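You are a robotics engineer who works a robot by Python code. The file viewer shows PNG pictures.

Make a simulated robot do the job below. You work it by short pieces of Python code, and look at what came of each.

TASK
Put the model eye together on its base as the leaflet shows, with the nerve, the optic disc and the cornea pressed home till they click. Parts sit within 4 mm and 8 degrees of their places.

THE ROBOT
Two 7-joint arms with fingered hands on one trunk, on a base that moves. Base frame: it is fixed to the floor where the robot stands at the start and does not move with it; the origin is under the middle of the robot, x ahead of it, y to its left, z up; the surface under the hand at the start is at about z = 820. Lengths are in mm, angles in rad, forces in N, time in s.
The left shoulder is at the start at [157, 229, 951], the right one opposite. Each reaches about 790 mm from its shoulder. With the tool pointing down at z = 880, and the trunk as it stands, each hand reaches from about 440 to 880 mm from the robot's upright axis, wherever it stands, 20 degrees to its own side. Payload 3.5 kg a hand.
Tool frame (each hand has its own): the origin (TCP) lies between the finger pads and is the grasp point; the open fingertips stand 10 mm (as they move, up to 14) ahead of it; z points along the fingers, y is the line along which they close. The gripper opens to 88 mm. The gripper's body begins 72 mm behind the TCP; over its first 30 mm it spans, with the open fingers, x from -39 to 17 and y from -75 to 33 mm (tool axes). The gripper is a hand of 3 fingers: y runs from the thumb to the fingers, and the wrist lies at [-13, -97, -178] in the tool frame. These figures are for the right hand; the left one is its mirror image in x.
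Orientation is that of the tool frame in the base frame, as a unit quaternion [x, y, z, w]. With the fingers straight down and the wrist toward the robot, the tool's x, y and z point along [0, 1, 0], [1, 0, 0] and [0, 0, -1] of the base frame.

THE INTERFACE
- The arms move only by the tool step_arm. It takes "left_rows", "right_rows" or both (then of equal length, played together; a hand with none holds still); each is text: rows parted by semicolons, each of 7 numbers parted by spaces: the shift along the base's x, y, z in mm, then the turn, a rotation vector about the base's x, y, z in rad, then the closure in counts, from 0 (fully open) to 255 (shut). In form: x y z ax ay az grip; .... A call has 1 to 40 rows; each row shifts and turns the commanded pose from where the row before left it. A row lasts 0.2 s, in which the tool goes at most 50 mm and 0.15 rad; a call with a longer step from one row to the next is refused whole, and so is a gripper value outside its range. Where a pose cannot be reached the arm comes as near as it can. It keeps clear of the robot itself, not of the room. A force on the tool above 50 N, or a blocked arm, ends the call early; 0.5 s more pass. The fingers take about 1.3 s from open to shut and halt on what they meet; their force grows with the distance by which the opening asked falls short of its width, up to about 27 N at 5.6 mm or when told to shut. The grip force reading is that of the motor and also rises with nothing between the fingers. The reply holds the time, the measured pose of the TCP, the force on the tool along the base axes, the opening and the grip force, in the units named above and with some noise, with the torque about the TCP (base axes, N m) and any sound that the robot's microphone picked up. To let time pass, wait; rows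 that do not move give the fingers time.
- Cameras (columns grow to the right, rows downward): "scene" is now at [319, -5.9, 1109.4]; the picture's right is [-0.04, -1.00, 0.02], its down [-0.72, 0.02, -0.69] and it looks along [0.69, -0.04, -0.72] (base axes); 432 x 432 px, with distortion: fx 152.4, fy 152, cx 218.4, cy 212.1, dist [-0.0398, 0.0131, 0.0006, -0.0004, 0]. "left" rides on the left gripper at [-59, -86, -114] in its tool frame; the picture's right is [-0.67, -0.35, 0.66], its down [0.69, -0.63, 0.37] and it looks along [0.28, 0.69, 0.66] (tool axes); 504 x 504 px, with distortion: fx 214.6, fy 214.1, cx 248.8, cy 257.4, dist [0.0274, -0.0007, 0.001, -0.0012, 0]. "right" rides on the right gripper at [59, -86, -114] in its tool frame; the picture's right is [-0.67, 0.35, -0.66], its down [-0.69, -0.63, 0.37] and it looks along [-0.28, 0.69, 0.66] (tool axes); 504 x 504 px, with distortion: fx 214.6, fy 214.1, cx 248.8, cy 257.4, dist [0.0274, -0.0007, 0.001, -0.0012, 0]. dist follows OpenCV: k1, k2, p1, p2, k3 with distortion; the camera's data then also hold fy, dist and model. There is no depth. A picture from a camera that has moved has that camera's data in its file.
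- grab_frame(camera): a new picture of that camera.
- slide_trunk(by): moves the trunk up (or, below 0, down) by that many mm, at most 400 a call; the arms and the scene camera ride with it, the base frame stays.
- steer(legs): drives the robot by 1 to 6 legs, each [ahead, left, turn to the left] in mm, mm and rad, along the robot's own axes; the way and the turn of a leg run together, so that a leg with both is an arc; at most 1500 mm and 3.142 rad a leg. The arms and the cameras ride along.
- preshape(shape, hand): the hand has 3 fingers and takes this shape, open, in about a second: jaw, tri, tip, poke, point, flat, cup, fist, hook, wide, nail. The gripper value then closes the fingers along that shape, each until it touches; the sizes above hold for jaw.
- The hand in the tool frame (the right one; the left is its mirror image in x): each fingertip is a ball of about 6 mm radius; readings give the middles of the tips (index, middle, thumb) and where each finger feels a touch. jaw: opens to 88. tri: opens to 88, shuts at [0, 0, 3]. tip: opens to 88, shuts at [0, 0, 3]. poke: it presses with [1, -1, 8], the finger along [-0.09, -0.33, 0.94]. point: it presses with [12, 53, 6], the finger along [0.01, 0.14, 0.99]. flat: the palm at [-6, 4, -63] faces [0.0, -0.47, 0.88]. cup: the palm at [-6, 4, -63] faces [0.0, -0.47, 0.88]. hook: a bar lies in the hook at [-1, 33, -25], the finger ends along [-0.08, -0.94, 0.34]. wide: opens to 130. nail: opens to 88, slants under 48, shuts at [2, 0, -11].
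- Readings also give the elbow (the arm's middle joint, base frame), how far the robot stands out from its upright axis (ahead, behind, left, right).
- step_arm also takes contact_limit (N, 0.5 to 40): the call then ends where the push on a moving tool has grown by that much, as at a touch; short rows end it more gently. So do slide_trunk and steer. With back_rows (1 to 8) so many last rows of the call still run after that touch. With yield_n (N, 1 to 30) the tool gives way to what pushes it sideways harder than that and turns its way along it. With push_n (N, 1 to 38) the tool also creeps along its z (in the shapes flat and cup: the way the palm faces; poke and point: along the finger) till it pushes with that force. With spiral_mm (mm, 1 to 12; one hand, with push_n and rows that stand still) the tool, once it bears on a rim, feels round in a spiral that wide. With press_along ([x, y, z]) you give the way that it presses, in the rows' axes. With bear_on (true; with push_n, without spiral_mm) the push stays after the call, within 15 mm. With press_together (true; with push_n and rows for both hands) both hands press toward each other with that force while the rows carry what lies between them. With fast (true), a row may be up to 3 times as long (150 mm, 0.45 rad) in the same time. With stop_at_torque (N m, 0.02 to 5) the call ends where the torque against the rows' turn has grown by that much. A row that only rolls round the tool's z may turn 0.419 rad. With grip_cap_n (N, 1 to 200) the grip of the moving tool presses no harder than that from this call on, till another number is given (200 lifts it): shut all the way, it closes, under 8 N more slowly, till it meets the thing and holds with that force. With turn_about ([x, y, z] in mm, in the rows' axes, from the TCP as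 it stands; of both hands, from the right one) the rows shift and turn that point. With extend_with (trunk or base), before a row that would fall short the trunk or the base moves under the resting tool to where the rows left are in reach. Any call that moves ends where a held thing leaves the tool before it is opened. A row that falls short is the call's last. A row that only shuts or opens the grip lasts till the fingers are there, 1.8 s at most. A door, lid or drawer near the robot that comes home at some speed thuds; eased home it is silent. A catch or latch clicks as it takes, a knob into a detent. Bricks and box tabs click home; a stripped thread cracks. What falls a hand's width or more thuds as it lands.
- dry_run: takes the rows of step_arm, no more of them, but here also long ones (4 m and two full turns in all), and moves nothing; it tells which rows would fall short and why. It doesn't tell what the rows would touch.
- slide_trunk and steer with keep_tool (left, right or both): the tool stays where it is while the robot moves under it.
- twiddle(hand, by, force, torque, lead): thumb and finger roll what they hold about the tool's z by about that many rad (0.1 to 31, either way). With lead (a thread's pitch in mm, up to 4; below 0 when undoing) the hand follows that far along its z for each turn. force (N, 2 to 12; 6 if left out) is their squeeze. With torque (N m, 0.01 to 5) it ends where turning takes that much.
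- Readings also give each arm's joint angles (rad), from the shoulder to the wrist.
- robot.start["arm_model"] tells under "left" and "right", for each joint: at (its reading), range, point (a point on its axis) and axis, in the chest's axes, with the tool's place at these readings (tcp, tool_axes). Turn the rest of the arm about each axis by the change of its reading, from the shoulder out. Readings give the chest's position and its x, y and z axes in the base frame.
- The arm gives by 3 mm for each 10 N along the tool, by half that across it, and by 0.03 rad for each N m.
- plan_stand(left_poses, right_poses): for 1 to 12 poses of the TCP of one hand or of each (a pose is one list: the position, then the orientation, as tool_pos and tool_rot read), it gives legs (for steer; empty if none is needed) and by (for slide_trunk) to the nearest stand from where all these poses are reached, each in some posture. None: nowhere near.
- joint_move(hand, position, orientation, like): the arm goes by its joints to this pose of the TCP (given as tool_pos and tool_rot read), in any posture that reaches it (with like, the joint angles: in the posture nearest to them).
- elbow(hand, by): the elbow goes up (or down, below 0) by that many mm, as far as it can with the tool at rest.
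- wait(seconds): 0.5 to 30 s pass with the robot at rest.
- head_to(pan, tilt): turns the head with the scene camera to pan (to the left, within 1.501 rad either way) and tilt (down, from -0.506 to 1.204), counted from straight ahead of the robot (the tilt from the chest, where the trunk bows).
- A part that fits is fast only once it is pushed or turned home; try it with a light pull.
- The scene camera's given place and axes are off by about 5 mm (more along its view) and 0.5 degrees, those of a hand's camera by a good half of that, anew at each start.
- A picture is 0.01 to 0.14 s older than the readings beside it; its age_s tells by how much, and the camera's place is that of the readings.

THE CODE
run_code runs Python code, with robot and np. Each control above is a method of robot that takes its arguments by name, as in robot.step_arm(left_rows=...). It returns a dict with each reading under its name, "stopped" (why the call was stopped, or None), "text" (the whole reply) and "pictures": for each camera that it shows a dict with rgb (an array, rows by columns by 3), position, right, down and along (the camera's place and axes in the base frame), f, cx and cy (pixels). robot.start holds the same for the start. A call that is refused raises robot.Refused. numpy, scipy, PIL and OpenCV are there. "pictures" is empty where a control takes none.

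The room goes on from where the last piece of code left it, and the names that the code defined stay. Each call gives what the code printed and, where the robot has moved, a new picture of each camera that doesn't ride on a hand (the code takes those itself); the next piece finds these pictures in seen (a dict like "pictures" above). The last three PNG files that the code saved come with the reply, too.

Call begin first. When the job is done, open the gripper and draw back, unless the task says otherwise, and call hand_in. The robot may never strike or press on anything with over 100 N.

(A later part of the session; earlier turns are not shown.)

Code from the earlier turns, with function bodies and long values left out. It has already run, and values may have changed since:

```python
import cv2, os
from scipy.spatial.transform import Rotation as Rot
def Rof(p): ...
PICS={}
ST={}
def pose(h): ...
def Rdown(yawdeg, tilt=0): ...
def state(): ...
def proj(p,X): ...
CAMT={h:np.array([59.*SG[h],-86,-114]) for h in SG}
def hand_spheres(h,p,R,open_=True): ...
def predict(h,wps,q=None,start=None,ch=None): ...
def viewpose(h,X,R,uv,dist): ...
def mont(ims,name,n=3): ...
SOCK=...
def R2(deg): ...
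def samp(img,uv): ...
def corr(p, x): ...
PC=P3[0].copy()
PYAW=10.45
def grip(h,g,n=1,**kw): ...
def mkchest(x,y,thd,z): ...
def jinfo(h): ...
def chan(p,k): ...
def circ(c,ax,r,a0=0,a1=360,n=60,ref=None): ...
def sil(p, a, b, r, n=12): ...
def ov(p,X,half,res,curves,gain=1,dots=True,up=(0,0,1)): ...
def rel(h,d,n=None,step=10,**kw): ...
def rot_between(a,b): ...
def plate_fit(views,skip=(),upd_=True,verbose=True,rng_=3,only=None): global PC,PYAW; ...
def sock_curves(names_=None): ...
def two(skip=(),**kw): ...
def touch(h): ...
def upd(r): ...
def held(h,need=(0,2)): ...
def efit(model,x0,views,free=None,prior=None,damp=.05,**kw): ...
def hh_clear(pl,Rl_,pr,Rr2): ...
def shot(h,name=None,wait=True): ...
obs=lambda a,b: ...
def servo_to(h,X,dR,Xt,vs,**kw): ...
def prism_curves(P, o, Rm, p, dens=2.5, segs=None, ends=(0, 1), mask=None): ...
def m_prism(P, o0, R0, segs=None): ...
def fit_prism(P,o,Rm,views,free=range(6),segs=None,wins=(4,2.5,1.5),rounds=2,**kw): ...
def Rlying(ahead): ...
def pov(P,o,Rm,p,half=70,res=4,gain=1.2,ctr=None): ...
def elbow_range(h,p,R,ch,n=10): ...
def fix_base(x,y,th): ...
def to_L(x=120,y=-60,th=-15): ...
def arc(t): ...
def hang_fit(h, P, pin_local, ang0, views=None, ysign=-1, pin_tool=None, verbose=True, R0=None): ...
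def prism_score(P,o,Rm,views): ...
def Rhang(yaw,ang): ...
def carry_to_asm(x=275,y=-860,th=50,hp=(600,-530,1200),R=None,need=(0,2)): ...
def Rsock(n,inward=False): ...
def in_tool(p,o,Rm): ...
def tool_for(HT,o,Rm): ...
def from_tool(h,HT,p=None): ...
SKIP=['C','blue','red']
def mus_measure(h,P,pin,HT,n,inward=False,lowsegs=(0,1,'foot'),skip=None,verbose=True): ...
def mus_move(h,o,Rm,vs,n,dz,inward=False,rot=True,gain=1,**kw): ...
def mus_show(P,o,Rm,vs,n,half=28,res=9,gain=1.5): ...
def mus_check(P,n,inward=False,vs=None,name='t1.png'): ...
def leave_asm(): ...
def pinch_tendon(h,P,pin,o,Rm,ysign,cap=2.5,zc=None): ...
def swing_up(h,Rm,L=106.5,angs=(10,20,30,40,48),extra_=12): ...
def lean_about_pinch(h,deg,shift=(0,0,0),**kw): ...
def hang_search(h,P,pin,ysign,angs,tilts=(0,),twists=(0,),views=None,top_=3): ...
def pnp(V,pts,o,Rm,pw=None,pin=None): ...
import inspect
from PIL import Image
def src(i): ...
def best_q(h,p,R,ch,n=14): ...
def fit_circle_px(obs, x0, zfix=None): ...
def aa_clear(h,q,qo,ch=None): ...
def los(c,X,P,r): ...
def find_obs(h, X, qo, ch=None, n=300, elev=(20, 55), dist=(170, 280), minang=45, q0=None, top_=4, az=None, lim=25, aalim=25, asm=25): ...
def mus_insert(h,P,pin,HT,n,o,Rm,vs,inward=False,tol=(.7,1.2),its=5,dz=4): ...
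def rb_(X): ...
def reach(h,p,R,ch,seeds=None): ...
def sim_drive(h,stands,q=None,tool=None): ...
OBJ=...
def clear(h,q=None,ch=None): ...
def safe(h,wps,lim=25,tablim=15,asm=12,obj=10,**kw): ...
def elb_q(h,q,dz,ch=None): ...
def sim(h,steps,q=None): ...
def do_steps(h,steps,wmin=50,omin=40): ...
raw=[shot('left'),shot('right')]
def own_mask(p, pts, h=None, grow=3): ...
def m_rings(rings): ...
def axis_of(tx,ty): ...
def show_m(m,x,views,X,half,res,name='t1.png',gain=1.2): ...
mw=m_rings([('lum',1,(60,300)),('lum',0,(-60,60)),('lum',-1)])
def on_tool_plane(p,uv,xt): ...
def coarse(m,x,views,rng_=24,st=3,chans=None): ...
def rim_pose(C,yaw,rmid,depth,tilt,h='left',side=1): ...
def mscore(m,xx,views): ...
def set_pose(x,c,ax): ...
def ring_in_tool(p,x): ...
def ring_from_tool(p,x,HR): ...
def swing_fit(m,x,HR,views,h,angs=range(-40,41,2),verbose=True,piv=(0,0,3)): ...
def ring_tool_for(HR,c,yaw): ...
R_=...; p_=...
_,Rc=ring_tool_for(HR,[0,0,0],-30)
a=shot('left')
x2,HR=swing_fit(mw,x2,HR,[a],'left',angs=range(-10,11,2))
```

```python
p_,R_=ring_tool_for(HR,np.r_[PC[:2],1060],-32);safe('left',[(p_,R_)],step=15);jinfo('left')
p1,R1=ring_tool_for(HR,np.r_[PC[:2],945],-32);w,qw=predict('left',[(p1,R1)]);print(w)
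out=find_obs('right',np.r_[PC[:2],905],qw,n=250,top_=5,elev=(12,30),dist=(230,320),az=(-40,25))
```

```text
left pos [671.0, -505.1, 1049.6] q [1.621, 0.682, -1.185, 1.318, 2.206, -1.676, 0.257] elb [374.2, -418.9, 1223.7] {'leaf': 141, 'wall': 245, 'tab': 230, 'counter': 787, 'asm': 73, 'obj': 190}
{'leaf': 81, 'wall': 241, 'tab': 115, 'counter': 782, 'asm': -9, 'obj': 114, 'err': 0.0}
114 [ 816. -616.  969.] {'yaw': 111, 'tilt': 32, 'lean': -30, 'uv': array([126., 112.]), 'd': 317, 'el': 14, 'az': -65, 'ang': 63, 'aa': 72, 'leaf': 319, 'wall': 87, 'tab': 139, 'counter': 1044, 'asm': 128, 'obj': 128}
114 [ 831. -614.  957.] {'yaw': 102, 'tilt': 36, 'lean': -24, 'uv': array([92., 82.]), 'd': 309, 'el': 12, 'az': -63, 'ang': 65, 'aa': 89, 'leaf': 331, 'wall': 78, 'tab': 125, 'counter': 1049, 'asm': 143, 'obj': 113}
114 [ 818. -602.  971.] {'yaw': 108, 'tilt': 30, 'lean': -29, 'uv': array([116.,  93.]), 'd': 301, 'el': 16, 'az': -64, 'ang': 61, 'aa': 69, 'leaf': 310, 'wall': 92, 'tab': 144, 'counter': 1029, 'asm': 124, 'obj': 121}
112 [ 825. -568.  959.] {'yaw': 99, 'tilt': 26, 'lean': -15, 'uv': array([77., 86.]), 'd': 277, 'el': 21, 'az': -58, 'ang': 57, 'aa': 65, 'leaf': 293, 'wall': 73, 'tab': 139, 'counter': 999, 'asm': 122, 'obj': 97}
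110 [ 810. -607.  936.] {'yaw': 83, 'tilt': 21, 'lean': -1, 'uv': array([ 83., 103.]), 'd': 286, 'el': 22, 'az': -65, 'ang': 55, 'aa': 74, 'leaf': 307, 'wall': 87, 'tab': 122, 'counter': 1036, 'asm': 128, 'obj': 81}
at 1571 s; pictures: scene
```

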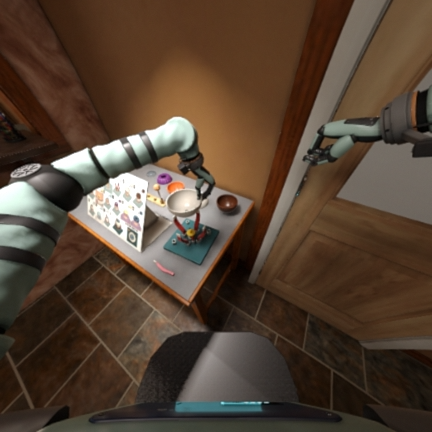

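```python
RO=Rdown(118,27);po=viewpose('right',np.r_[PC[:2],895],RO,(105,225),285);print(po,hh_clear(p1,R1,po,RO),po+RO.apply(CAMT['right']))
safe('right',[([790,-640,1120],Rdown(100,15)),(po+[0,-20,60],RO),(po,RO)]);jinfo('right')
p_,R_=ring_tool_for(HR,np.r_[PC[:2],1012],-32);safe('left',[(p_,R_)],step=10)
def arcs_where(pts,ok,minn=4):
    out=[];cur=[]
    for q_,k in zip(pts,ok):
        if k: cur.append(q_)
        else:
            if len(cur)>=minn: out.append(np.array(cur))
            cur=[]
    if len(cur)>=minn: out.append(np.array(cur))
    return out
def m_bowl(Ro,Ri,H,rh,chan_='lum',sg=1,dc=0,silh=True,hole=True):
    # x: rim centre(3), tilt(2); Ro/Ri outer/inner rim radius; H: depth of the hole's top below the rim; dc: sphere centre above the rim
    cache={}
    def m(x,p):
        ax=axis_of(x[3],x[4]);c=np.array(x[:3]);v=p['position']-c;ref=v-ax*(v@ax);cs=c+ax*dc;Rs=np.hypot(Ro,dc)
        w=p['position']-cs;D=np.linalg.norm(w);w=w/D;k=Rs/D
        S=circ(cs+w*Rs*k,w,Rs*np.sqrt(1-k*k),0,357,120,ax)
        if id(p) not in cache:
            hh=(S-c)@ax;idx=np.where((hh<-2)&(hh>-H+2))[0]
            d=p['position']-(c-ax*H);t=H/(d@ax) if d@ax>H else 9
            vis=np.linalg.norm(d*t-ax*H)<Ri-6
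            cache[id(p)]=(np.split(idx,np.where(np.diff(idx)>1)[0]+1),vis)
        segs,vis=cache[id(p)]
        out=[(circ(c,ax,Ro,80,280,50,ref),chan_,sg),(circ(c,ax,Ri,-70,70,40,ref),'lum',0)]
        if silh: out+=[(S[i],chan_,sg) for i in segs if len(i)>3]
        if vis and hole: out.append((circ(c-ax*H,ax,rh,0,350,30,ref),'lum',0))
        return out
    return m
def bowl_measure(h,mk,HR,skip=None,verbose=True,show=None,angs=range(-8,9,2),sig=1.5,target=None):
    vs=two(skip=tuple(SKIP)+tuple(skip or ()),verbose=False);i=0 if h=='left' else 1;pv,ob=vs[i],vs[1-i]
    x1,H2=swing_fit(mk(),np.zeros(5),HR,[pv],h,angs=angs,verbose=False)
    m=mk();x2=efit(m,x1,[ob],wins=(5,3,1.5),verbose=False,prior=lambda x:np.r_[(x[:3]-x1[:3])/sig,(x[3:5]-x1[3:5])/.4],damp=0)
    ax=axis_of(x2[3],x2[4]);
    if verbose: print('own',(x1[:3]-np.r_[PC[:2],0]).round(1),x1[3:5].round(1),'obs',(x2[:3]-np.r_[PC[:2],0]).round(1),x2[3:5].round(1),'PC',PC[:2].round(1),'in tool',H2[0].round(1))
    if show: mont([ov(pv,x1[:3],85,4,[c[0] for c in mk()(x1,pv)],gain=1.1),ov(ob,np.r_[PC[:2],(x2[2]+860)/2],max(85,(x2[2]-820)/2+15),340/max(85,(x2[2]-820)/2+15),[c[0] for c in m(x2,ob)]+sock_curves(),gain=1.2)[:680,:680]],show,2)
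    return x2,H2,vs
mkW=lambda:m_bowl(60,56,53,5.2)
x,HR,vs=bowl_measure('left',mkW,HR,show='t1.png')
```

```text
[ 776.814 -508.315  992.717] (31, 8, 4) [ 784.991 -649.368 1055.248]
Traceback (most recent call last):
  File "code213", line 2, in <module>
    safe('right',[([790,-640,1120],Rdown(100,15)),(po+[0,-20,60],RO),(po,RO)]);jinfo('right')
    ~~~~^^^^^^^^^^^^^^^^^^^^^^^^^^^^^^^^^^^^^^^^^^^^^^^^^^^^^^^^^^^^^^^^^^^^^^
  File "code180", line 12, in safe
    if min(w['leaf'],w['wall'],w['counter'])<lim or w['tab']<tablim or w['asm']<asm or w['obj']<obj: raise RuntimeError('clearance '+str(w))
                                                                                                     ^^^^^^^^^^^^^^^^^^^^^^^^^^^^^^^^^^^^^^^
RuntimeError: clearance {'leaf': 209, 'wall': 23, 'tab': 173, 'counter': 927, 'asm': 76, 'obj': 99, 'err': 0.001}
at 1571 s; pictures: none, as the robot has not moved
```

```python
s_=inspect.getsource(find_obs).replace("asm=25):","asm=25,rmax=400):").replace("        if h=='left': uv","        if np.hypot(uv[0]-250,uv[1]-257)>rmax: continue\n        if h=='left': uv").replace("np.arcsin(v[2])","np.arcsin(np.clip(v[2],-1,1))").replace("np.arccos(v@vo)","np.arccos(np.clip(v@vo,-1,1))")
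exec(s_)
out=find_obs('right',np.r_[PC[:2],900],qw,n=250,top_=6,elev=(14,35),dist=(250,340),az=(-85,55),rmax=165,minang=35,lim=45,aalim=40)
```

```text
120 [ 585. -650.  937.] {'yaw': 39, 'tilt': 13, 'lean': -19, 'uv': array([187., 136.]), 'd': 262, 'el': 23, 'az': -137, 'ang': 53, 'aa': 77, 'leaf': 266, 'wall': 307, 'tab': 127, 'counter': 1036, 'asm': 57, 'obj': 234}
116 [ 557. -668.  937.] {'yaw': 48, 'tilt': 2, 'lean': -27, 'uv': array([248., 136.]), 'd': 295, 'el': 22, 'az': -137, 'ang': 55, 'aa': 94, 'leaf': 270, 'wall': 191, 'tab': 127, 'counter': 1046, 'asm': 71, 'obj': 264}
114 [ 644. -620.  964.] {'yaw': 111, 'tilt': 45, 'lean': -9, 'uv': array([192., 296.]), 'd': 303, 'el': 15, 'az': -90, 'ang': 59, 'aa': 52, 'leaf': 247, 'wall': 143, 'tab': 126, 'counter': 1019, 'asm': 45, 'obj': 222}
114 [ 518. -511.  992.] {'yaw': 100, 'tilt': 34, 'lean': -24, 'uv': array([197., 395.]), 'd': 268, 'el': 24, 'az': -138, 'ang': 52, 'aa': 57, 'leaf': 123, 'wall': 235, 'tab': 91, 'counter': 889, 'asm': 42, 'obj': 296}
113 [ 654. -674.  945.] {'yaw': 62, 'tilt': 6, 'lean': -29, 'uv': array([210.,  99.]), 'd': 273, 'el': 23, 'az': -115, 'ang': 51, 'aa': 73, 'leaf': 293, 'wall': 186, 'tab': 116, 'counter': 1065, 'asm': 73, 'obj': 197}
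113 [ 675. -648.  950.] {'yaw': 84, 'tilt': 44, 'lean': 26, 'uv': array([195., 283.]), 'd': 332, 'el': 14, 'az': -84, 'ang': 60, 'aa': 54, 'leaf': 287, 'wall': 143, 'tab': 103, 'counter': 1053, 'asm': 68, 'obj': 203}
at 1571 s; pictures: none, as the robot has not moved
```

```python
out=find_obs('right',np.r_[PC[:2],900],qw,n=200,top_=3,elev=(17,30),dist=(250,320),az=(-121,8),rmax=150,minang=35,lim=45,aalim=40)
_,po,RO,qo,_=out[0];OBS_R=(po-np.r_[PC[:2],0],RO)
safe('right',[([700,-720,1100],Rdown(85,15)),(po+[0,-20,60],RO),(po,RO)]);jinfo('right')
p_,R_=ring_tool_for(HR,np.r_[PC[:2],1012],-32);safe('left',[(p_,R_)],step=10)
def m_bowl(Ro,Ri,H,rh,chan_='lum',sg=1,dc=0,silh=True,hole=True):
    # x: rim centre(3), tilt(2); Ro/Ri outer/inner rim radius; H: depth of the hole's top below the rim; dc: sphere centre above the rim
    cache={}
    def m(x,p):
        ax=axis_of(x[3],x[4]);c=np.array(x[:3]);v=p['position']-c;ref=v-ax*(v@ax);cs=c+ax*dc;Rs=np.hypot(Ro,dc)
        w=p['position']-cs;D=np.linalg.norm(w);w=w/D;k=Rs/D
        S=circ(cs+w*Rs*k,w,Rs*np.sqrt(1-k*k),0,357,120,ax)
        if id(p) not in cache:
            hh=(S-c)@ax;idx=np.where((hh<-2)&(hh>-H+2))[0]
            d=p['position']-(c-ax*H);t=H/(d@ax) if d@ax>H else 9
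            vis=np.linalg.norm(d*t-ax*H)<Ri-6
            cache[id(p)]=(np.split(idx,np.where(np.diff(idx)>1)[0]+1),vis)
        segs,vis=cache[id(p)]
        out=[(circ(c,ax,Ro,80,280,50,ref),chan_,sg),(circ(c,ax,Ri,-70,70,40,ref),'lum',0)]
        if silh: out+=[(S[i],chan_,sg) for i in segs if len(i)>3]
        if vis and hole: out.append((circ(c-ax*H,ax,rh,0,350,30,ref),'lum',0))
        return out
    return m
def bowl_measure(h,mk,HR,skip=None,verbose=True,show=None,angs=range(-8,9,2),sig=1.5,target=None):
    vs=two(skip=tuple(SKIP)+tuple(skip or ()),verbose=False);i=0 if h=='left' else 1;pv,ob=vs[i],vs[1-i]
    x0=ring_from_tool(pv,np.zeros(5),HR);m0=mk();m0(x0,pv)
    x1,H2=swing_fit(m0,np.zeros(5),HR,[pv],h,angs=angs,verbose=False)
    m=mk();x2=efit(m,x1,[ob],wins=(5,3,1.5),verbose=False,prior=lambda x:np.r_[(x[:3]-x1[:3])/sig,(x[3:5]-x1[3:5])/.4],damp=0)
    if verbose: print('own',(x1[:3]-np.r_[PC[:2],0]).round(1),x1[3:5].round(1),'obs',(x2[:3]-np.r_[PC[:2],0]).round(1),x2[3:5].round(1),'PC',PC[:2].round(1),'in tool',H2[0].round(1))
    if show:
        hf=max(85,(x2[2]-820)/2+20)
        mont([ov(pv,x1[:3],85,4,[c[0] for c in m0(x1,pv)],gain=1.1),cv2.resize(ov(ob,np.r_[PC[:2],(x2[2]+850)/2],hf,340/hf,[c[0] for c in m(x2,ob)]+sock_curves(),gain=1.2),(680,680))],show,2)
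    return x2,H2,vs
mkW=lambda:m_bowl(60,56,53,5.2,sg=0)
x,HR,vs=bowl_measure('left',mkW,HR,show='t1.png')
```

```text
119 [ 640. -655.  936.] {'yaw': 59, 'tilt': 16, 'lean': -23, 'uv': array([188., 135.]), 'd': 264, 'el': 20, 'az': -119, 'ang': 53, 'aa': 63, 'leaf': 278, 'wall': 219, 'tab': 80, 'counter': 1053, 'asm': 59, 'obj': 198}
117 [ 612. -658.  940.] {'yaw': 60, 'tilt': 9, 'lean': -25, 'uv': array([221., 147.]), 'd': 279, 'el': 22, 'az': -125, 'ang': 52, 'aa': 78, 'leaf': 269, 'wall': 204, 'tab': 110, 'counter': 1047, 'asm': 54, 'obj': 220}
112 [ 593. -672.  955.] {'yaw': 68, 'tilt': 6, 'lean': -30, 'uv': array([234., 164.]), 'd': 312, 'el': 22, 'az': -125, 'ang': 52, 'aa': 87, 'leaf': 276, 'wall': 157, 'tab': 147, 'counter': 1054, 'asm': 65, 'obj': 250}
right pos [638.3, -656.6, 935.0] q [1.178, 0.56, -1.388, 2.236, 1.035, -2.379, 2.164] elb [738.7, -929.5, 1074.6] {'leaf': 278, 'wall': 145, 'tab': 126, 'counter': 1053, 'asm': 59, 'obj': 204}
own [   2.2    2.2 1011.9] [0.8 2.2] obs [   6.4    4.9 1012.1] [-0.1  2.2] PC [ 621.3 -480. ] in tool [ -3.  -57.2  11.5]
at 1576 s; pictures: scene, t1.png
```

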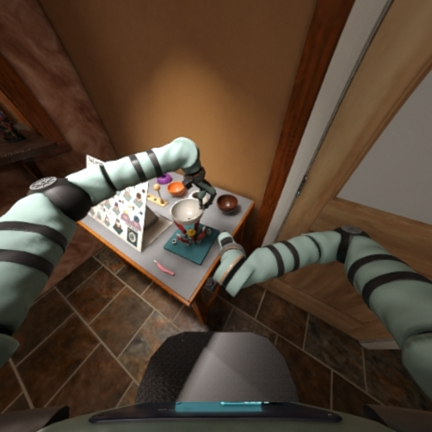

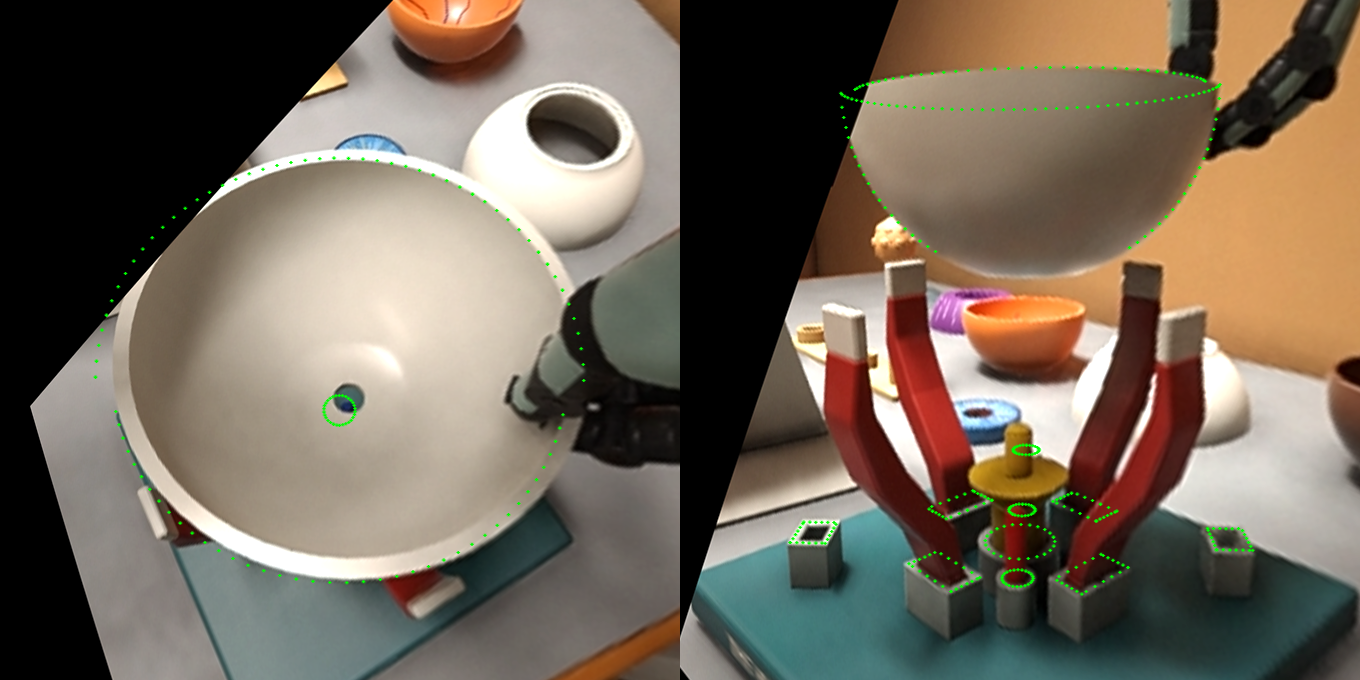

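```python
_chan=chan
def chan(p,k):
    if k=='teal':
        if '_cteal' not in p: f=p['rgb'].astype(np.float32);p['_cteal']=(f[...,1]+f[...,2])/2-f[...,0]
        return p['_cteal']
    if k=='tealn':
        if '_ctealn' not in p: f=p['rgb'].astype(np.float32);p['_ctealn']=150*((f[...,1]+f[...,2])/2-f[...,0])/(f.mean(2)+40)
        return p['_ctealn']
    return _chan(p,k)
from scipy.spatial import ConvexHull
PD=dict(L=84.,box=(7.6,9.1),cyl=7.5)
def hull_edges(p,V):
    uv=proj(p,V);i=ConvexHull(uv).vertices[::-1];return [(i[k],i[(k+1)%len(i)]) for k in range(len(i))]
def plate_curves(p,c,yaw,D=None,cache=None):
    D=D or PD;cache={} if cache is None else cache;out=[];Rz=Rot.from_euler('z',yaw,degrees=True);c3=np.r_[c[:2],0]
    def box(key,ctr,hx,hy,ang,z0,z1,sg,dens,m0,skipbottom):
        V=np.array([[sx*hx,sy*hy,z] for z in (z0,z1) for sx,sy in ((1,1),(-1,1),(-1,-1),(1,-1))]);V=Rz.apply(Rot.from_euler('z',ang,degrees=True).apply(V)+np.r_[ctr,0])+c3
        if key not in cache:
            if ((V-p['position'])@p['along']).min()<20 and sg<0: cache[key]=[]
            elif sg<0: cache[key]=[(i,j,max(3,int(np.linalg.norm(V[i]-V[j])/dens))) for i,j in hull_edges(p,V)]
            else:
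                E=[];cl=Rz.inv().apply(p['position']-c3)
                for k,nv in enumerate(((0,1),(-1,0),(0,-1),(1,0))):
                    o_=0 if cl[:2]@nv>hx else 4;E.append((k+o_,(k+1)%4+o_,40))
                cache[key]=E
        for i,j,n in cache[key]:
            if skipbottom and i<4 and j<4: continue
            d=V[j]-V[i];out.append((np.linspace(V[i]+d*m0,V[j]-d*m0,n),'tealn',sg))
    box('pl',(0,0),D['L'],D['L'],0,820.6,839,1,4,.04,False)
    for n in ('NE','SW'): box(n,SOCK[n][:2],*D['box'],-45,839.5,857.6,-1,1.5,.15,True)
    g=Rz.apply(np.r_[SOCK['gl'][:2],0])+c3;v=p['position']-g;v[2]=0
    if (g+[0,0,850]-p['position'])@p['along']>30:
        for s_ in sil(p,g+[0,0,842],g+[0,0,854],D['cyl'],n=7): out.append((s_,'tealn',SILSG))
        out.append((circ(g+[0,0,855.4],[0,0,1],D['cyl'],100,260,12,v),'tealn',-1))
    return out
SILSG=-1
def uncorr(p,xc,X):
    q=corr(p,xc);return p['position']+((X-q['position'])@Rof(q).T)@np.linalg.inv(Rof(p)).T
def occl(p,pts,sph):
    ok=np.ones(len(pts),bool);c=p['position'];d=pts-c;L=np.linalg.norm(d,axis=1);d=d/L[:,None]
    for s,r in sph:
        t=np.clip(d@(s-c),0,L);ok&=np.linalg.norm(c+d*t[:,None]-s,axis=1)>r
    uv=proj(p,pts);return ok&(d@p['along']>.45)&(uv.min(1)>4)&(uv.max(1)<499)
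def split_ok(pts,ok,minn=3):
    idx=np.where(ok)[0];return [i for i in np.split(idx,np.where(np.diff(idx)>1)[0]+1) if len(i)>=minn]
def plate_edges(views,sph=(),wins=(5,3,1.5),upd_=True,verbose=True,dims=False,pcs=(3,3,1)):
    global PC,PYAW
    caches={id(p):{} for p in views};masks={};idx={id(p):k for k,p in enumerate(views)};nv=len(views)
    def m(x,p):
        D=dict(L=x[-4],box=(x[-3],x[-2]),cyl=x[-1]);C=plate_curves(p,x[:2],x[2],D,caches[id(p)]);k=idx[id(p)];xc=x[3+6*k:9+6*k]*[1,1,1,.003,.003,.003]
        if id(p) not in masks: masks[id(p)]=[split_ok(c[0],occl(p,c[0],sph)) for c in C]
        P=[(c[0][i],c[1],c[2]) for c,I in zip(C,masks[id(p)]) for i in I]
        if not P: return []
        A=uncorr(p,xc,np.concatenate([c[0] for c in P]));n=np.cumsum([0]+[len(c[0]) for c in P])
        return [(A[n[j]:n[j+1]],c[1],c[2]) for j,c in enumerate(P)]
    x0=np.r_[PC[:2],PYAW,np.zeros(6*nv),PD['L'],*PD['box'],PD['cyl']]
    pri=lambda x:np.r_[(x[:3]-x0[:3])/pcs,x[3:3+6*nv]/np.tile([1,1,1,1,1,1],nv)]*.5
    x=efit(m,x0,views,free=range(len(x0) if dims else len(x0)-4),prior=pri,damp=0,wins=wins,gmin=3,verbose=False)
    if verbose: print('plate',x[:3].round(2),'corr',x[3:3+6*nv].round(1),'dims',x[-4:].round(2) if dims else '')
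    if upd_: PC=np.r_[x[:2],PC[2]];PYAW=x[2]
    if dims: PD.update(L=x[-4],box=(x[-3],x[-2]),cyl=x[-1])
    return [corr(p,x[3+6*k:9+6*k]*[1,1,1,.003,.003,.003]) for k,p in enumerate(views)]
PC0,PY0=PC.copy(),PYAW;PC=np.array([621.78,-479.2,855.47]);PYAW=13.23
vv=[PICS['mus4L'],PICS['mus4R']]
mont([ov(p,PC,130,3,[c[0] for c in plate_curves(p,PC,PYAW)],gain=1.3) for p in vv],'t1.png',2)
print([ (np.round(np.nanmean(samp(chan(vv[1],'tealn'),(lambda uv:(uv+1.5*np.c_[np.gradient(uv,axis=0)[:,1],-np.gradient(uv,axis=0)[:,0]]/np.linalg.norm(np.gradient(uv,axis=0),axis=1)[:,None]))(proj(vv[1],c[0])))-samp(chan(vv[1],'tealn'),(lambda uv:(uv-1.5*np.c_[np.gradient(uv,axis=0)[:,1],-np.gradient(uv,axis=0)[:,0]]/np.linalg.norm(np.gradient(uv,axis=0),axis=1)[:,None]))(proj(vv[1],c[0]))))),c[2]) for c in plate_curves(vv[1],PC,PYAW)])
```

```text
[(np.float32(6.0), 1), (np.float32(-2.0), 1), (np.float32(1.0), 1), (np.float32(5.0), 1), (np.float32(-27.0), -1), (np.float32(-26.0), -1), (np.float32(-33.0), -1), (np.float32(-21.0), -1), (np.float32(-5.0), -1), (np.float32(-14.0), -1), (np.float32(-16.0), -1), (np.float32(-12.0), -1), (np.float32(-28.0), -1), (np.float32(-22.0), -1), (np.float32(-2.0), -1)]
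at 1576 s; pictures: t1.png
```

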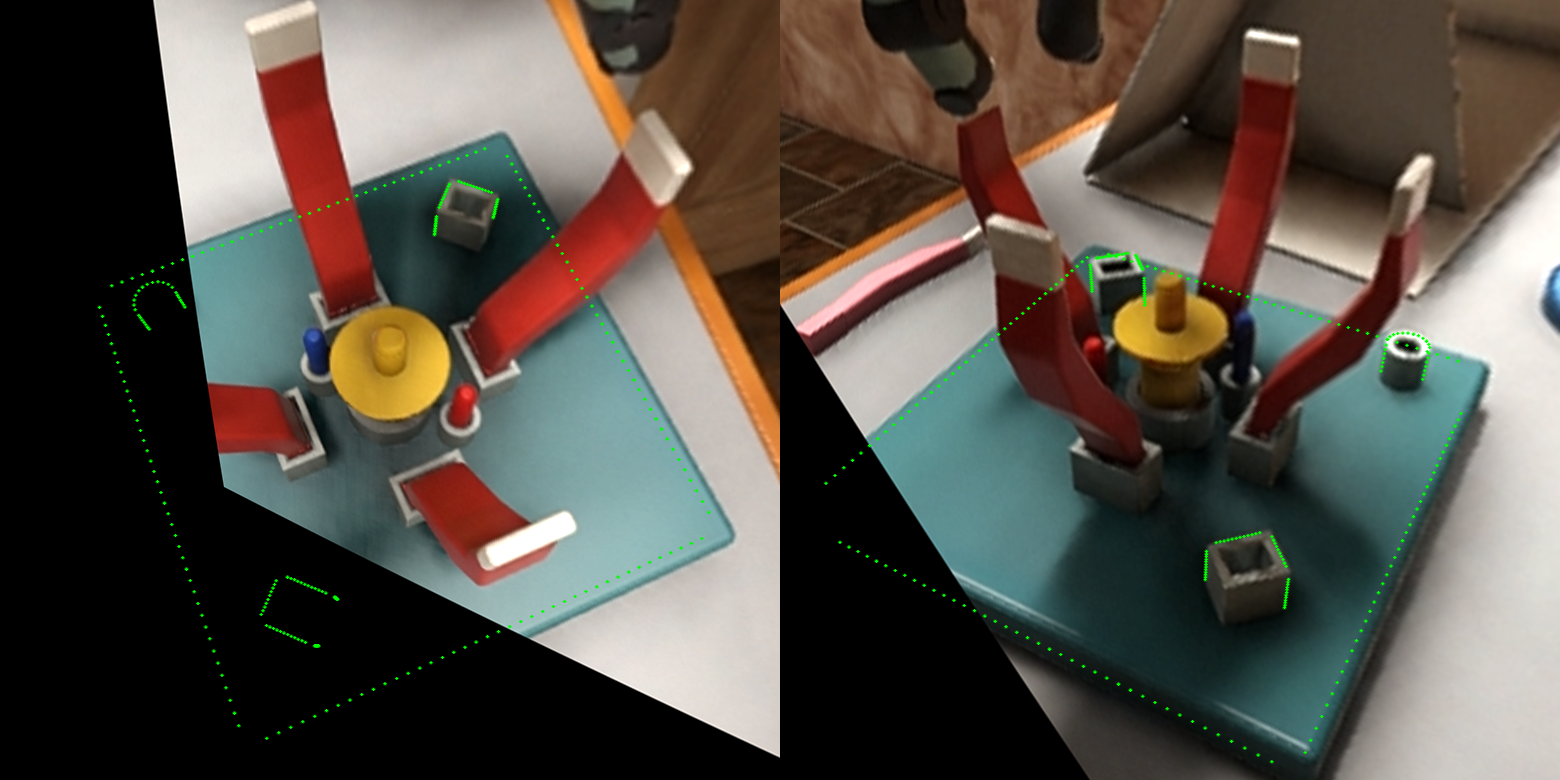

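```python
PD['L']=89.5
v2=plate_edges(vv,dims=True,pcs=(.3,.3,.1))
i0=[ov(p,PC,130,2.6,[c[0] for c in plate_curves(p,PC,PYAW)],gain=1.3) for p in v2]
PC,PYAW=PC0.copy(),PY0
def hand_sph(views):
    out=[]
    for h in ('left','right'):
        p,R=pose(h);P,r=hand_spheres(h,p,R.as_matrix(),False);out+=list(zip(P[2:],r[2:]))
    return out
def two2(sph=(),**kw):
    state();raw=[shot('left',wait=False),shot('right',wait=False)];return plate_edges(raw,sph=list(sph)+hand_sph(raw),**kw)
vs=two2([(x[:3],64)])
mont(i0+[ov(p,PC,130,2.6,[c[0] for c in plate_curves(p,PC,PYAW)],gain=1.3) for p in vs],'t1.png',2)
```

```text
plate [ 621.76 -479.17   13.26] corr [ 4.5  1.1  2.6 -0.2 -3.1  1.7 -0.3  0.1 -1.3 -0.1  0.7  0.1] dims [87.64  7.47  9.46  6.71]
plate [ 620.39 -478.51   13.29] corr [-0.2  0.3  0.2 -0.1 -0.3  0.7  0.2  0.4 -1.8  1.5  1.   0.3] dims
at 1577 s; pictures: scene, t1.png
```

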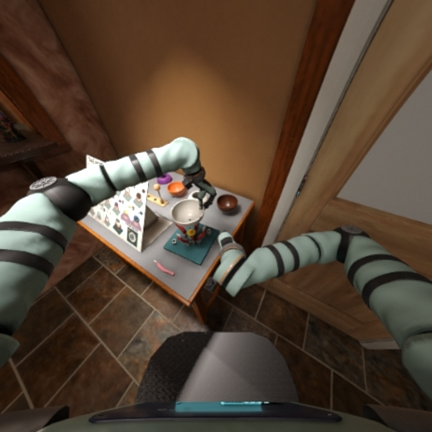

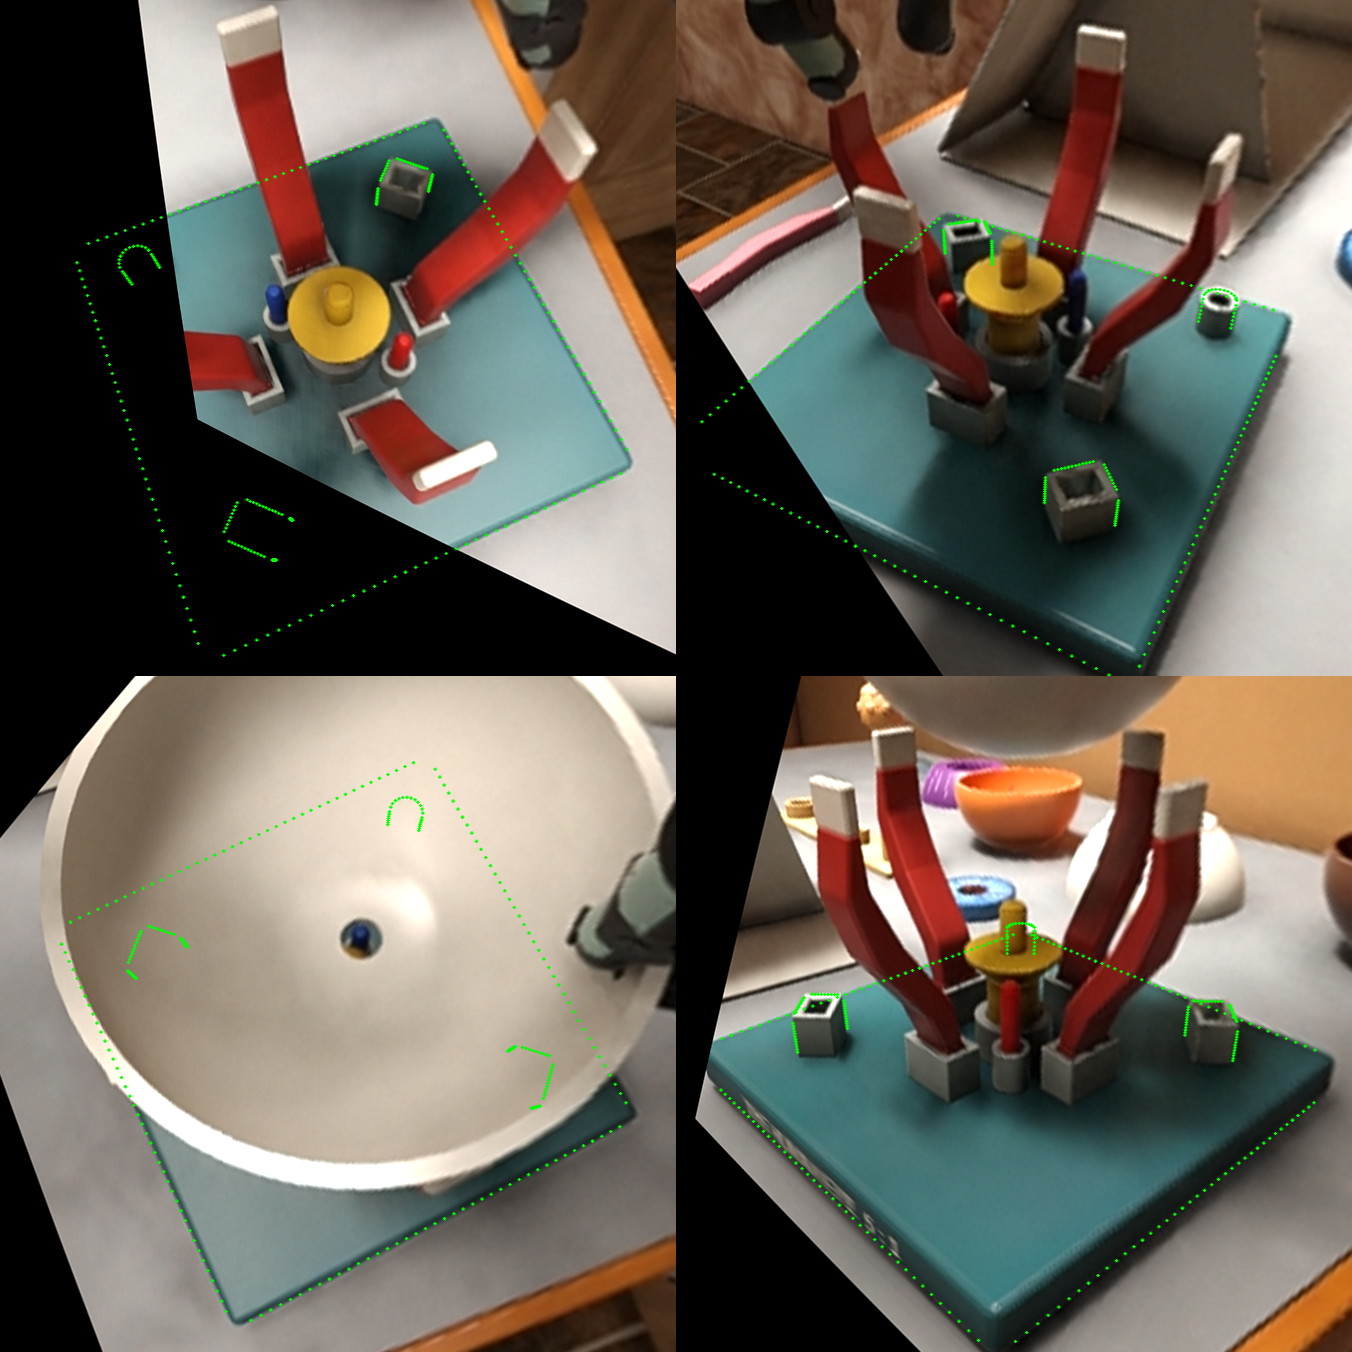

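```python
PD=dict(L=89.,box=(7.6,9.2),cyl=7.5)
def plate_curves(p,c,yaw,D=None,cache=None):
    D=D or PD;cache={} if cache is None else cache;out=[];Rz=Rot.from_euler('z',yaw,degrees=True).as_matrix();c3=np.r_[c[:2],0];cam=p['position']
    def verts(ctr,hx,hy,ang,z0,z1):
        V=np.array([[sx*hx,sy*hy,z] for z in (z0,z1) for sx,sy in ((1,1),(-1,1),(-1,-1),(1,-1))],float);V[:,:2]=V[:,:2]@R2(ang).T+ctr;return V@Rz.T+c3
    f=3.;V=verts((0,0),D['L']-f,D['L']-f,0,823,839.5-f)
    if 'pl' not in cache:
        cl=Rz.T@(cam-c3);cache['pl']=[k for k,nv in enumerate(((0,1),(-1,0),(0,-1),(1,0))) if cl[:2]@nv<D['L']]
    for k in cache['pl']:
        A,B=V[4+k],V[4+(k+1)%4];d=(B-A)/np.linalg.norm(B-A);n=np.cross(d,cam-A);n/=np.linalg.norm(n)
        if n@np.cross(d,[0,0,1])<0: n=-n
        out.append((np.linspace(A+d*3,B-d*3,44)+n*f,'tealn',1))
    for n in ('NE','SW','N','S','E','W'):
        sl=len(n)==1;V=verts(SOCK[n][:2],*((7.5,13.) if sl else D['box']),SOCK[n][4],839.5,857.6)
        if n not in cache:
            cache[n]=[] if ((V-cam)@p['along']).min()<30 else [(i,j,max(3,int(np.linalg.norm(V[i]-V[j])/1.6))) for i,j in hull_edges(p,V) if not(sl and i>3 and j>3)]
        for i,j,m_ in cache[n]:
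            d=V[j]-V[i];out.append((np.linspace(V[i]+d*.15,V[j]-d*.15,m_),'tealn',-1))
    g=Rz@np.r_[SOCK['gl'][:2],0]+c3;v=cam-g;v[2]=0
    if (g+[0,0,850]-cam)@p['along']>30:
        for s_ in sil(p,g+[0,0,842],g+[0,0,854],D['cyl'],n=7): out.append((s_,'tealn',-1))
        out.append((circ(g+[0,0,855.4],[0,0,1],D['cyl'],100,260,12,v),'tealn',-1))
    return out
PC0,PY0=PC.copy(),PYAW
PC=np.array([621.36,-478.72,855.47]);PYAW=13.32;vv=plate_fit(raw,skip=('C','blue','red'))
cs={id(p):{} for p in vv}
xd=efit(lambda x,p:plate_curves(p,PC,PYAW,dict(L=x[0],box=(x[1],x[2]),cyl=x[3]),cs[id(p)]),[89,7.6,9.2,7.5],vv,wins=(4,2,1.5),gmin=3)
PD.update(L=xd[0],box=(xd[1],xd[2]),cyl=xd[3])
v2=plate_edges(vv)
i0=[ov(p,PC,120,2.8,[c[0] for c in plate_curves(p,PC,PYAW)],gain=1.3) for p in v2]
PC,PYAW=PC0.copy(),PY0
vs=two2([(x[:3],64)])
mont(i0+[ov(p,PC,120,2.8,[c[0] for c in plate_curves(p,PC,PYAW)],gain=1.3) for p in vs],'t1.png',2)
```

```text
plate [ 621.28 -478.65   13.3 ] n [3, 4] med res 0.07 bad []
fit [89.54  6.99  9.31  7.13] n 613 med 0.43 sd [0.07 0.06 0.07 0.16]
plate [ 621.5  -482.4    13.32] corr [ 3.1  0.1 -0.4  3.2 -4.6  0.4 -0.2  0.4 -6.3  0.2  0.  -0.8] dims 
plate [ 620.37 -477.47   13.4 ] corr [-0.4 -0.  -1.7 -0.  -0.3  0.1 -4.9  3.9 -0.1  6.3  5.4  3.1] dims
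at 1577 s; pictures: scene, t1.png
```

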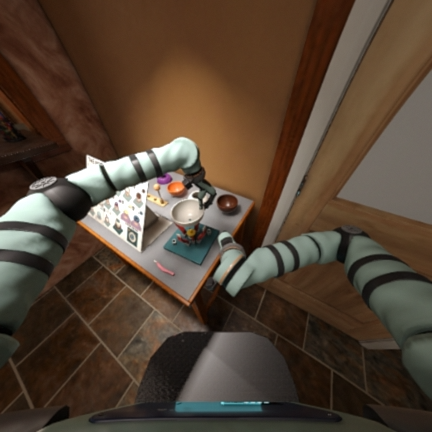

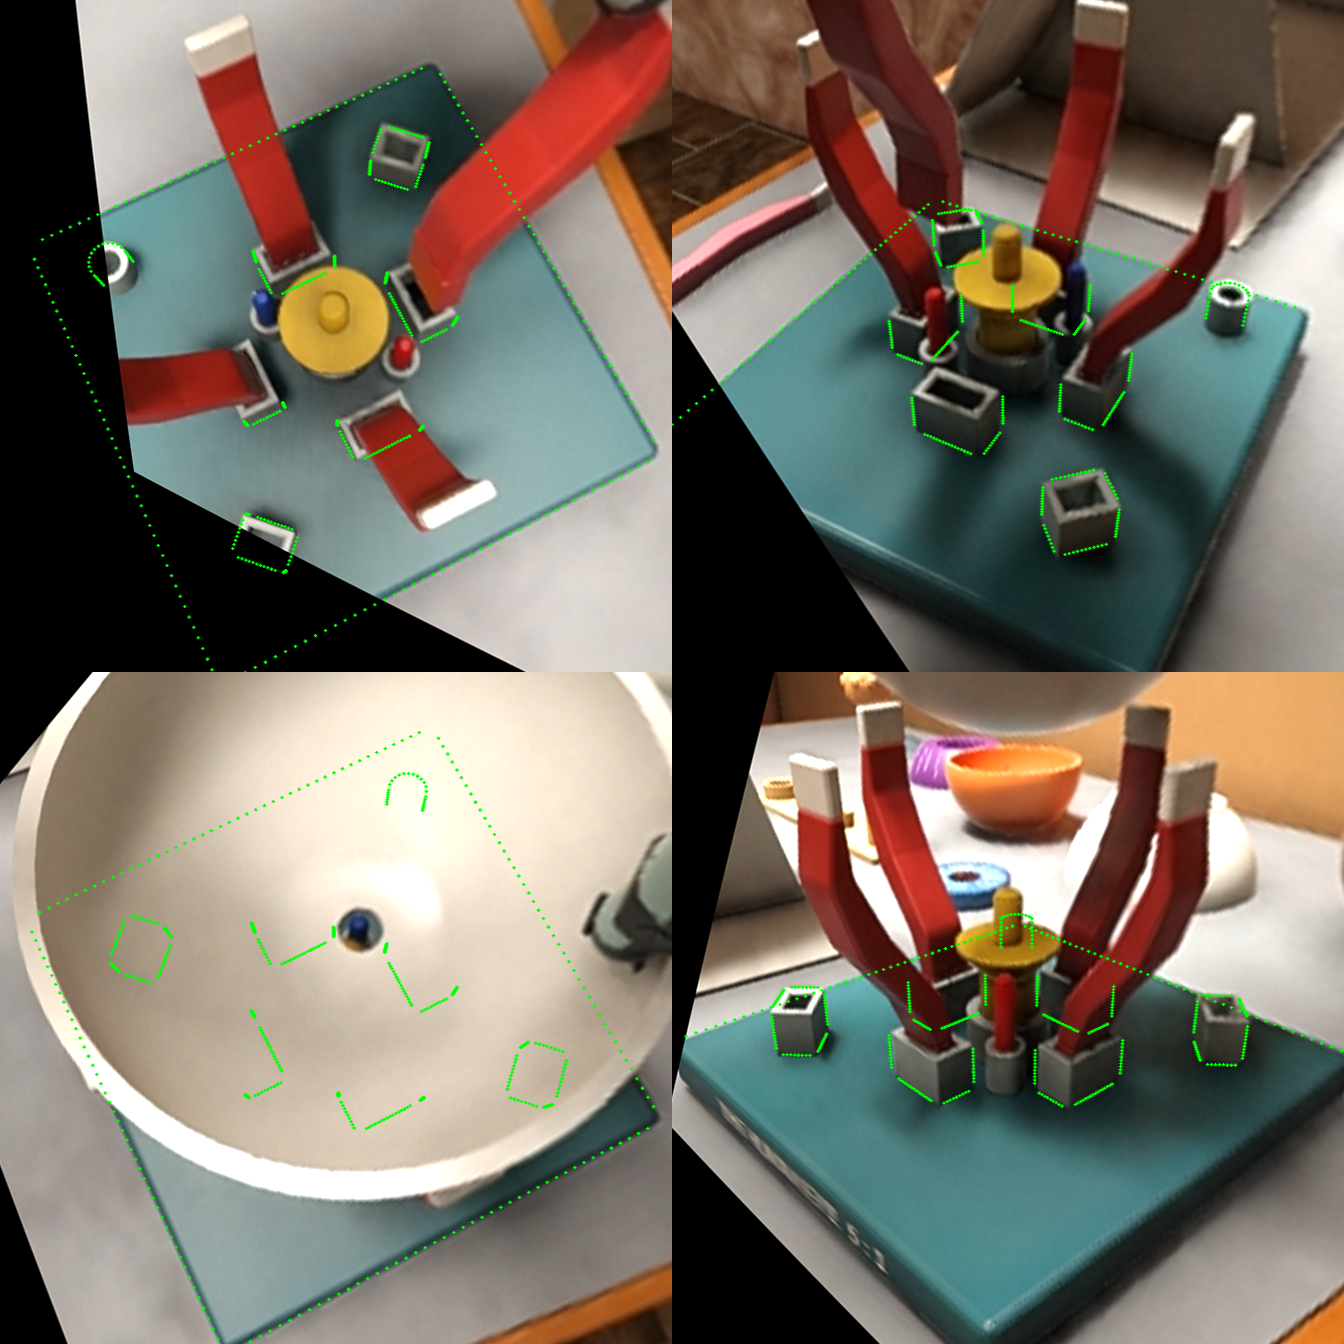

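```python
def plate_edges(views,sph=(),wins=(4,2.5,1.5),upd_=True,verbose=True,pcs=(2,2,.7),k_=3.):
    global PC,PYAW
    caches={id(p):{} for p in views};masks={};idx={id(p):k for k,p in enumerate(views)};nv=len(views);sc=np.array([1,1,1,.003,.003,.003])
    def m(x,p):
        C=plate_curves(p,x[:2],x[2],PD,caches[id(p)]);k=idx[id(p)];xc=x[3+6*k:9+6*k]*sc
        if id(p) not in masks: masks[id(p)]=[split_ok(c[0],occl(p,c[0],sph)) for c in C]
        P=[(c[0][i],c[1],c[2]) for c,I in zip(C,masks[id(p)]) for i in I]
        if not P: return []
        A=uncorr(p,xc,np.concatenate([c[0] for c in P]));n=np.cumsum([0]+[len(c[0]) for c in P])
        return [(A[n[j]:n[j+1]],c[1],c[2]) for j,c in enumerate(P)]
    x0=np.r_[PC[:2],PYAW,np.zeros(6*nv)]
    pri=lambda x:np.tile(np.r_[(x[:3]-x0[:3])/pcs*.5,x[3:]]*.12,int(k_**2*4))
    x=efit(m,x0,views,prior=pri,damp=0,wins=wins,gmin=3,verbose=False)
    if verbose: print('plate',x[:3].round(2),'corr',x[3:].round(1))
    if upd_: PC=np.r_[x[:2],PC[2]];PYAW=x[2]
    return [corr(p,x[3+6*k:9+6*k]*sc) for k,p in enumerate(views)]
PD=dict(L=89.5,box=(7.4,9.3),cyl=7.3)
PC,PYAW=np.array([621.3,-479.5,855.47]),13.3
vs=two2([(x[:3],64)]);vs=two2([(x[:3],64)])
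def m_own(Ro,Ri,H,rh,ck='lum',sg=1,hs=-1,isg=-1):
    def m(x,p):
        ax=axis_of(x[3],x[4]);c=np.array(x[:3]);v=p['position']-c;ref=v-ax*(v@ax)
        return [(circ(c,ax,Ro,0,356,90,ref),ck,sg),(circ(c,ax,Ri,-70,70,40,ref),'lum',isg),(circ(c-ax*H,ax,rh,0,350,30,ref),'lum',hs)]
    return m
def swing_fit(m,x,HR,views,h,angs=range(-8,9,2),verbose=True,piv=(0,0,3),side=(-6,-3,0,3,6)):
    pv=[p for p in views if p['cam']==h][0];piv=np.array(piv,float);C=[]
    for a_ in angs:
      for b_ in side:
        for c_ in side:
          Q=Rot.from_euler('xyz',[a_,b_,c_],degrees=True);xx=ring_from_tool(pv,x,(piv+Q.apply(HR[0]-piv),Q.apply(HR[1])));C.append((mscore(m,xx,views),a_,xx))
    C.sort(key=lambda c:-c[0]);best=None
    for sc,a_,xx in C[:3]:
        xx=efit(m,xx,views,free=[0,1,2,3,4],wins=(5,3,1.5),verbose=False);sc=mscore(m,xx,views)
        if best is None or sc>best[0]: best=(sc,xx)
    sc,xx=best;H2=ring_in_tool(pv,xx)
    if verbose: print('score',round(sc,1),'x',xx[:5].round(1),'in tool',H2[0].round(1),'axis about x %.1f'%np.degrees(np.arctan2(H2[1][1],-H2[1][2])),'about y %.1f'%np.degrees(np.arctan2(H2[1][0],-H2[1][2])))
    return xx,H2
def bowl_measure(h,mo,mk,HR,verbose=True,show=None,sig=1.5,Rocc=64,**kw):
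    c0=ring_from_tool(pose(h),np.zeros(5),HR)[:3];vs=two2([(c0,Rocc),(np.r_[PC[:2],939],62*EYE[0]+1)],verbose=False);i=0 if h=='left' else 1;pv,ob=vs[i],vs[1-i]
    x1,H2=swing_fit(mo,np.zeros(5),HR,[pv],h,verbose=False,**kw)
    m=mk();x2=efit(m,x1,[ob],wins=(5,3,1.5),verbose=False,prior=lambda x:np.tile(np.r_[(x[:3]-x1[:3])/sig,(x[3:5]-x1[3:5])/.6]*.1,16),damp=0)
    if verbose: print('own',(x1[:3]-np.r_[PC[:2],0]).round(1),x1[3:5].round(1),'obs',(x2[:3]-np.r_[PC[:2],0]).round(1),x2[3:5].round(1),'PC',PC[:2].round(1),'in tool',H2[0].round(1))
    if show:
        hf=max(85,(x2[2]-820)/2+20)
        mont([ov(pv,x1[:3],85,4,[c[0] for c in mo(x1,pv)]+[circ(np.r_[PC[:2],899],[0,0,1],3.5,n=12)],gain=1.),cv2.resize(ov(ob,np.r_[PC[:2],(x2[2]+850)/2],hf,340/hf,[c[0] for c in m(x2,ob)]+sil(ob,np.r_[PC[:2],884],np.r_[PC[:2],898],4.65),gain=1.2),(680,680))],show,2)
    return x1,x2,H2,vs
EYE=[0];moW=m_own(60,56,53,5.2)
x1,x,HR,vs=bowl_measure('left',moW,mkW,HR,show='t1.png')
```

```text
plate [ 621.48 -477.74   13.16] corr [-0.3 -0.2 -0.3  0.5 -0.2  0.6 -0.3  0.  -0.1  1.4  0.8  0.3]
plate [ 621.52 -477.48   13.18] corr [-0.1 -0.   0.1  0.4 -0.2  0.7  0.1 -0.1 -0.2  1.2  0.7  0.2]
own [   3.    -1.5 1009.1] [-2.4  1. ] obs [   2.1   -1.9 1011.3] [-3.   0.4] PC [ 621.6 -477.4] in tool [ -3.5 -55.3  13.8]
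at 1579 s; pictures: scene, t1.png
```

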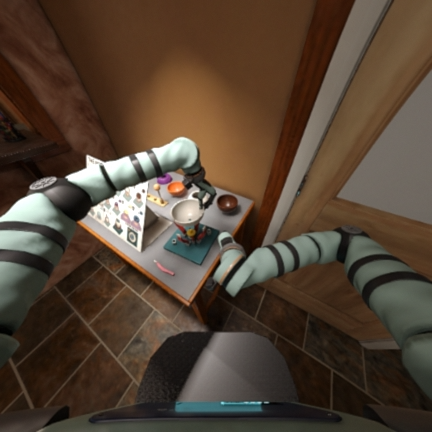

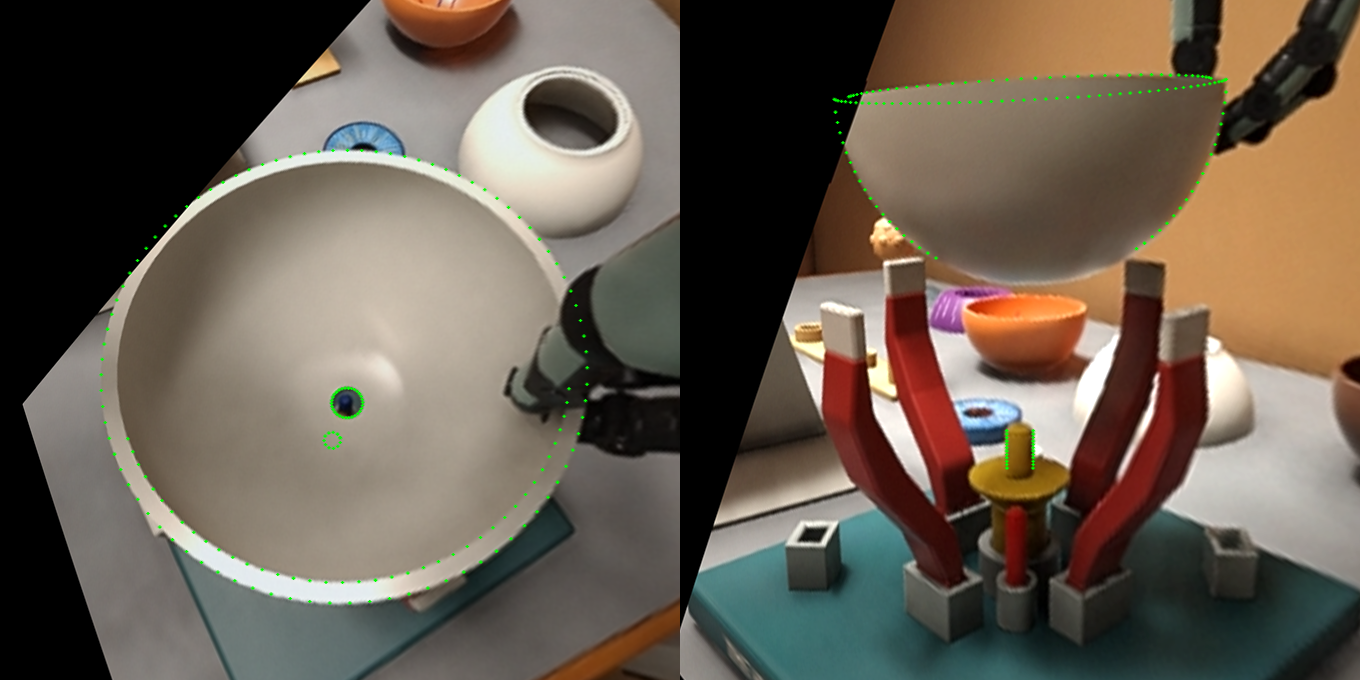

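```python
def bowl_move(h,x,vs,z,rot=True,gain=1,H=0,**kw):
    ax=axis_of(x[3],x[4]);dR=rot_between(ax,np.array([0,0,1.])) if rot else Rot.identity()
    X=x[:3]-ax*H;Xt=np.r_[X[:2]+gain*(PC[:2]-X[:2]),z-H]
    return servo_to(h,X,dR,Xt,vs,step=kw.pop('step',5),astep=.03,check=False,contact_limit=kw.pop('contact_limit',2.5),**kw)
bowl_move('left',(x1+x)/2,vs,980)
x1,x,HR,vs=bowl_measure('left',moW,mkW,HR,side=(-3,0,3),angs=(-3,0,3))
bowl_move('left',(x1+x)/2,vs,962,step=3)
x1,x,HR,vs=bowl_measure('left',moW,mkW,HR,side=(-3,0,3),angs=(-3,0,3),show='t1.png');touch('left')
Image.fromarray(ov(vs[0],np.r_[PC[:2],903],16,14,[circ(np.r_[PC[:2],899],[0,0,1],3.5,n=12)])).save('t2.png')
```

```text
own [  2.    1.4 980.8] [0.9 1.4] obs [  2.1   3.  979.5] [2.1 2. ] PC [ 621.8 -477.6] in tool [ -1.6 -55.2  14.1]
own [  0.   -0.6 961.9] [-0.3 -0.1] obs [ -0.6  -0.7 962. ] [-0.8 -0.9] PC [ 622.1 -477.6] in tool [ -1.2 -54.5  13.4]
   open 0.1 gf 27.2 F [-0.1, 0.1, -1.0] tips [[-6.4, 5.1, 2.9], [10.0, 4.4, 2.8], [-0.3, -4.4, 2.8]] touch [[-5.8, 2.2, 2.9], [11.4, 0.6, 4.6], [1.2, -1.5, 2.7]]
at 1583 s; pictures: scene, t1.png, t2.png
```

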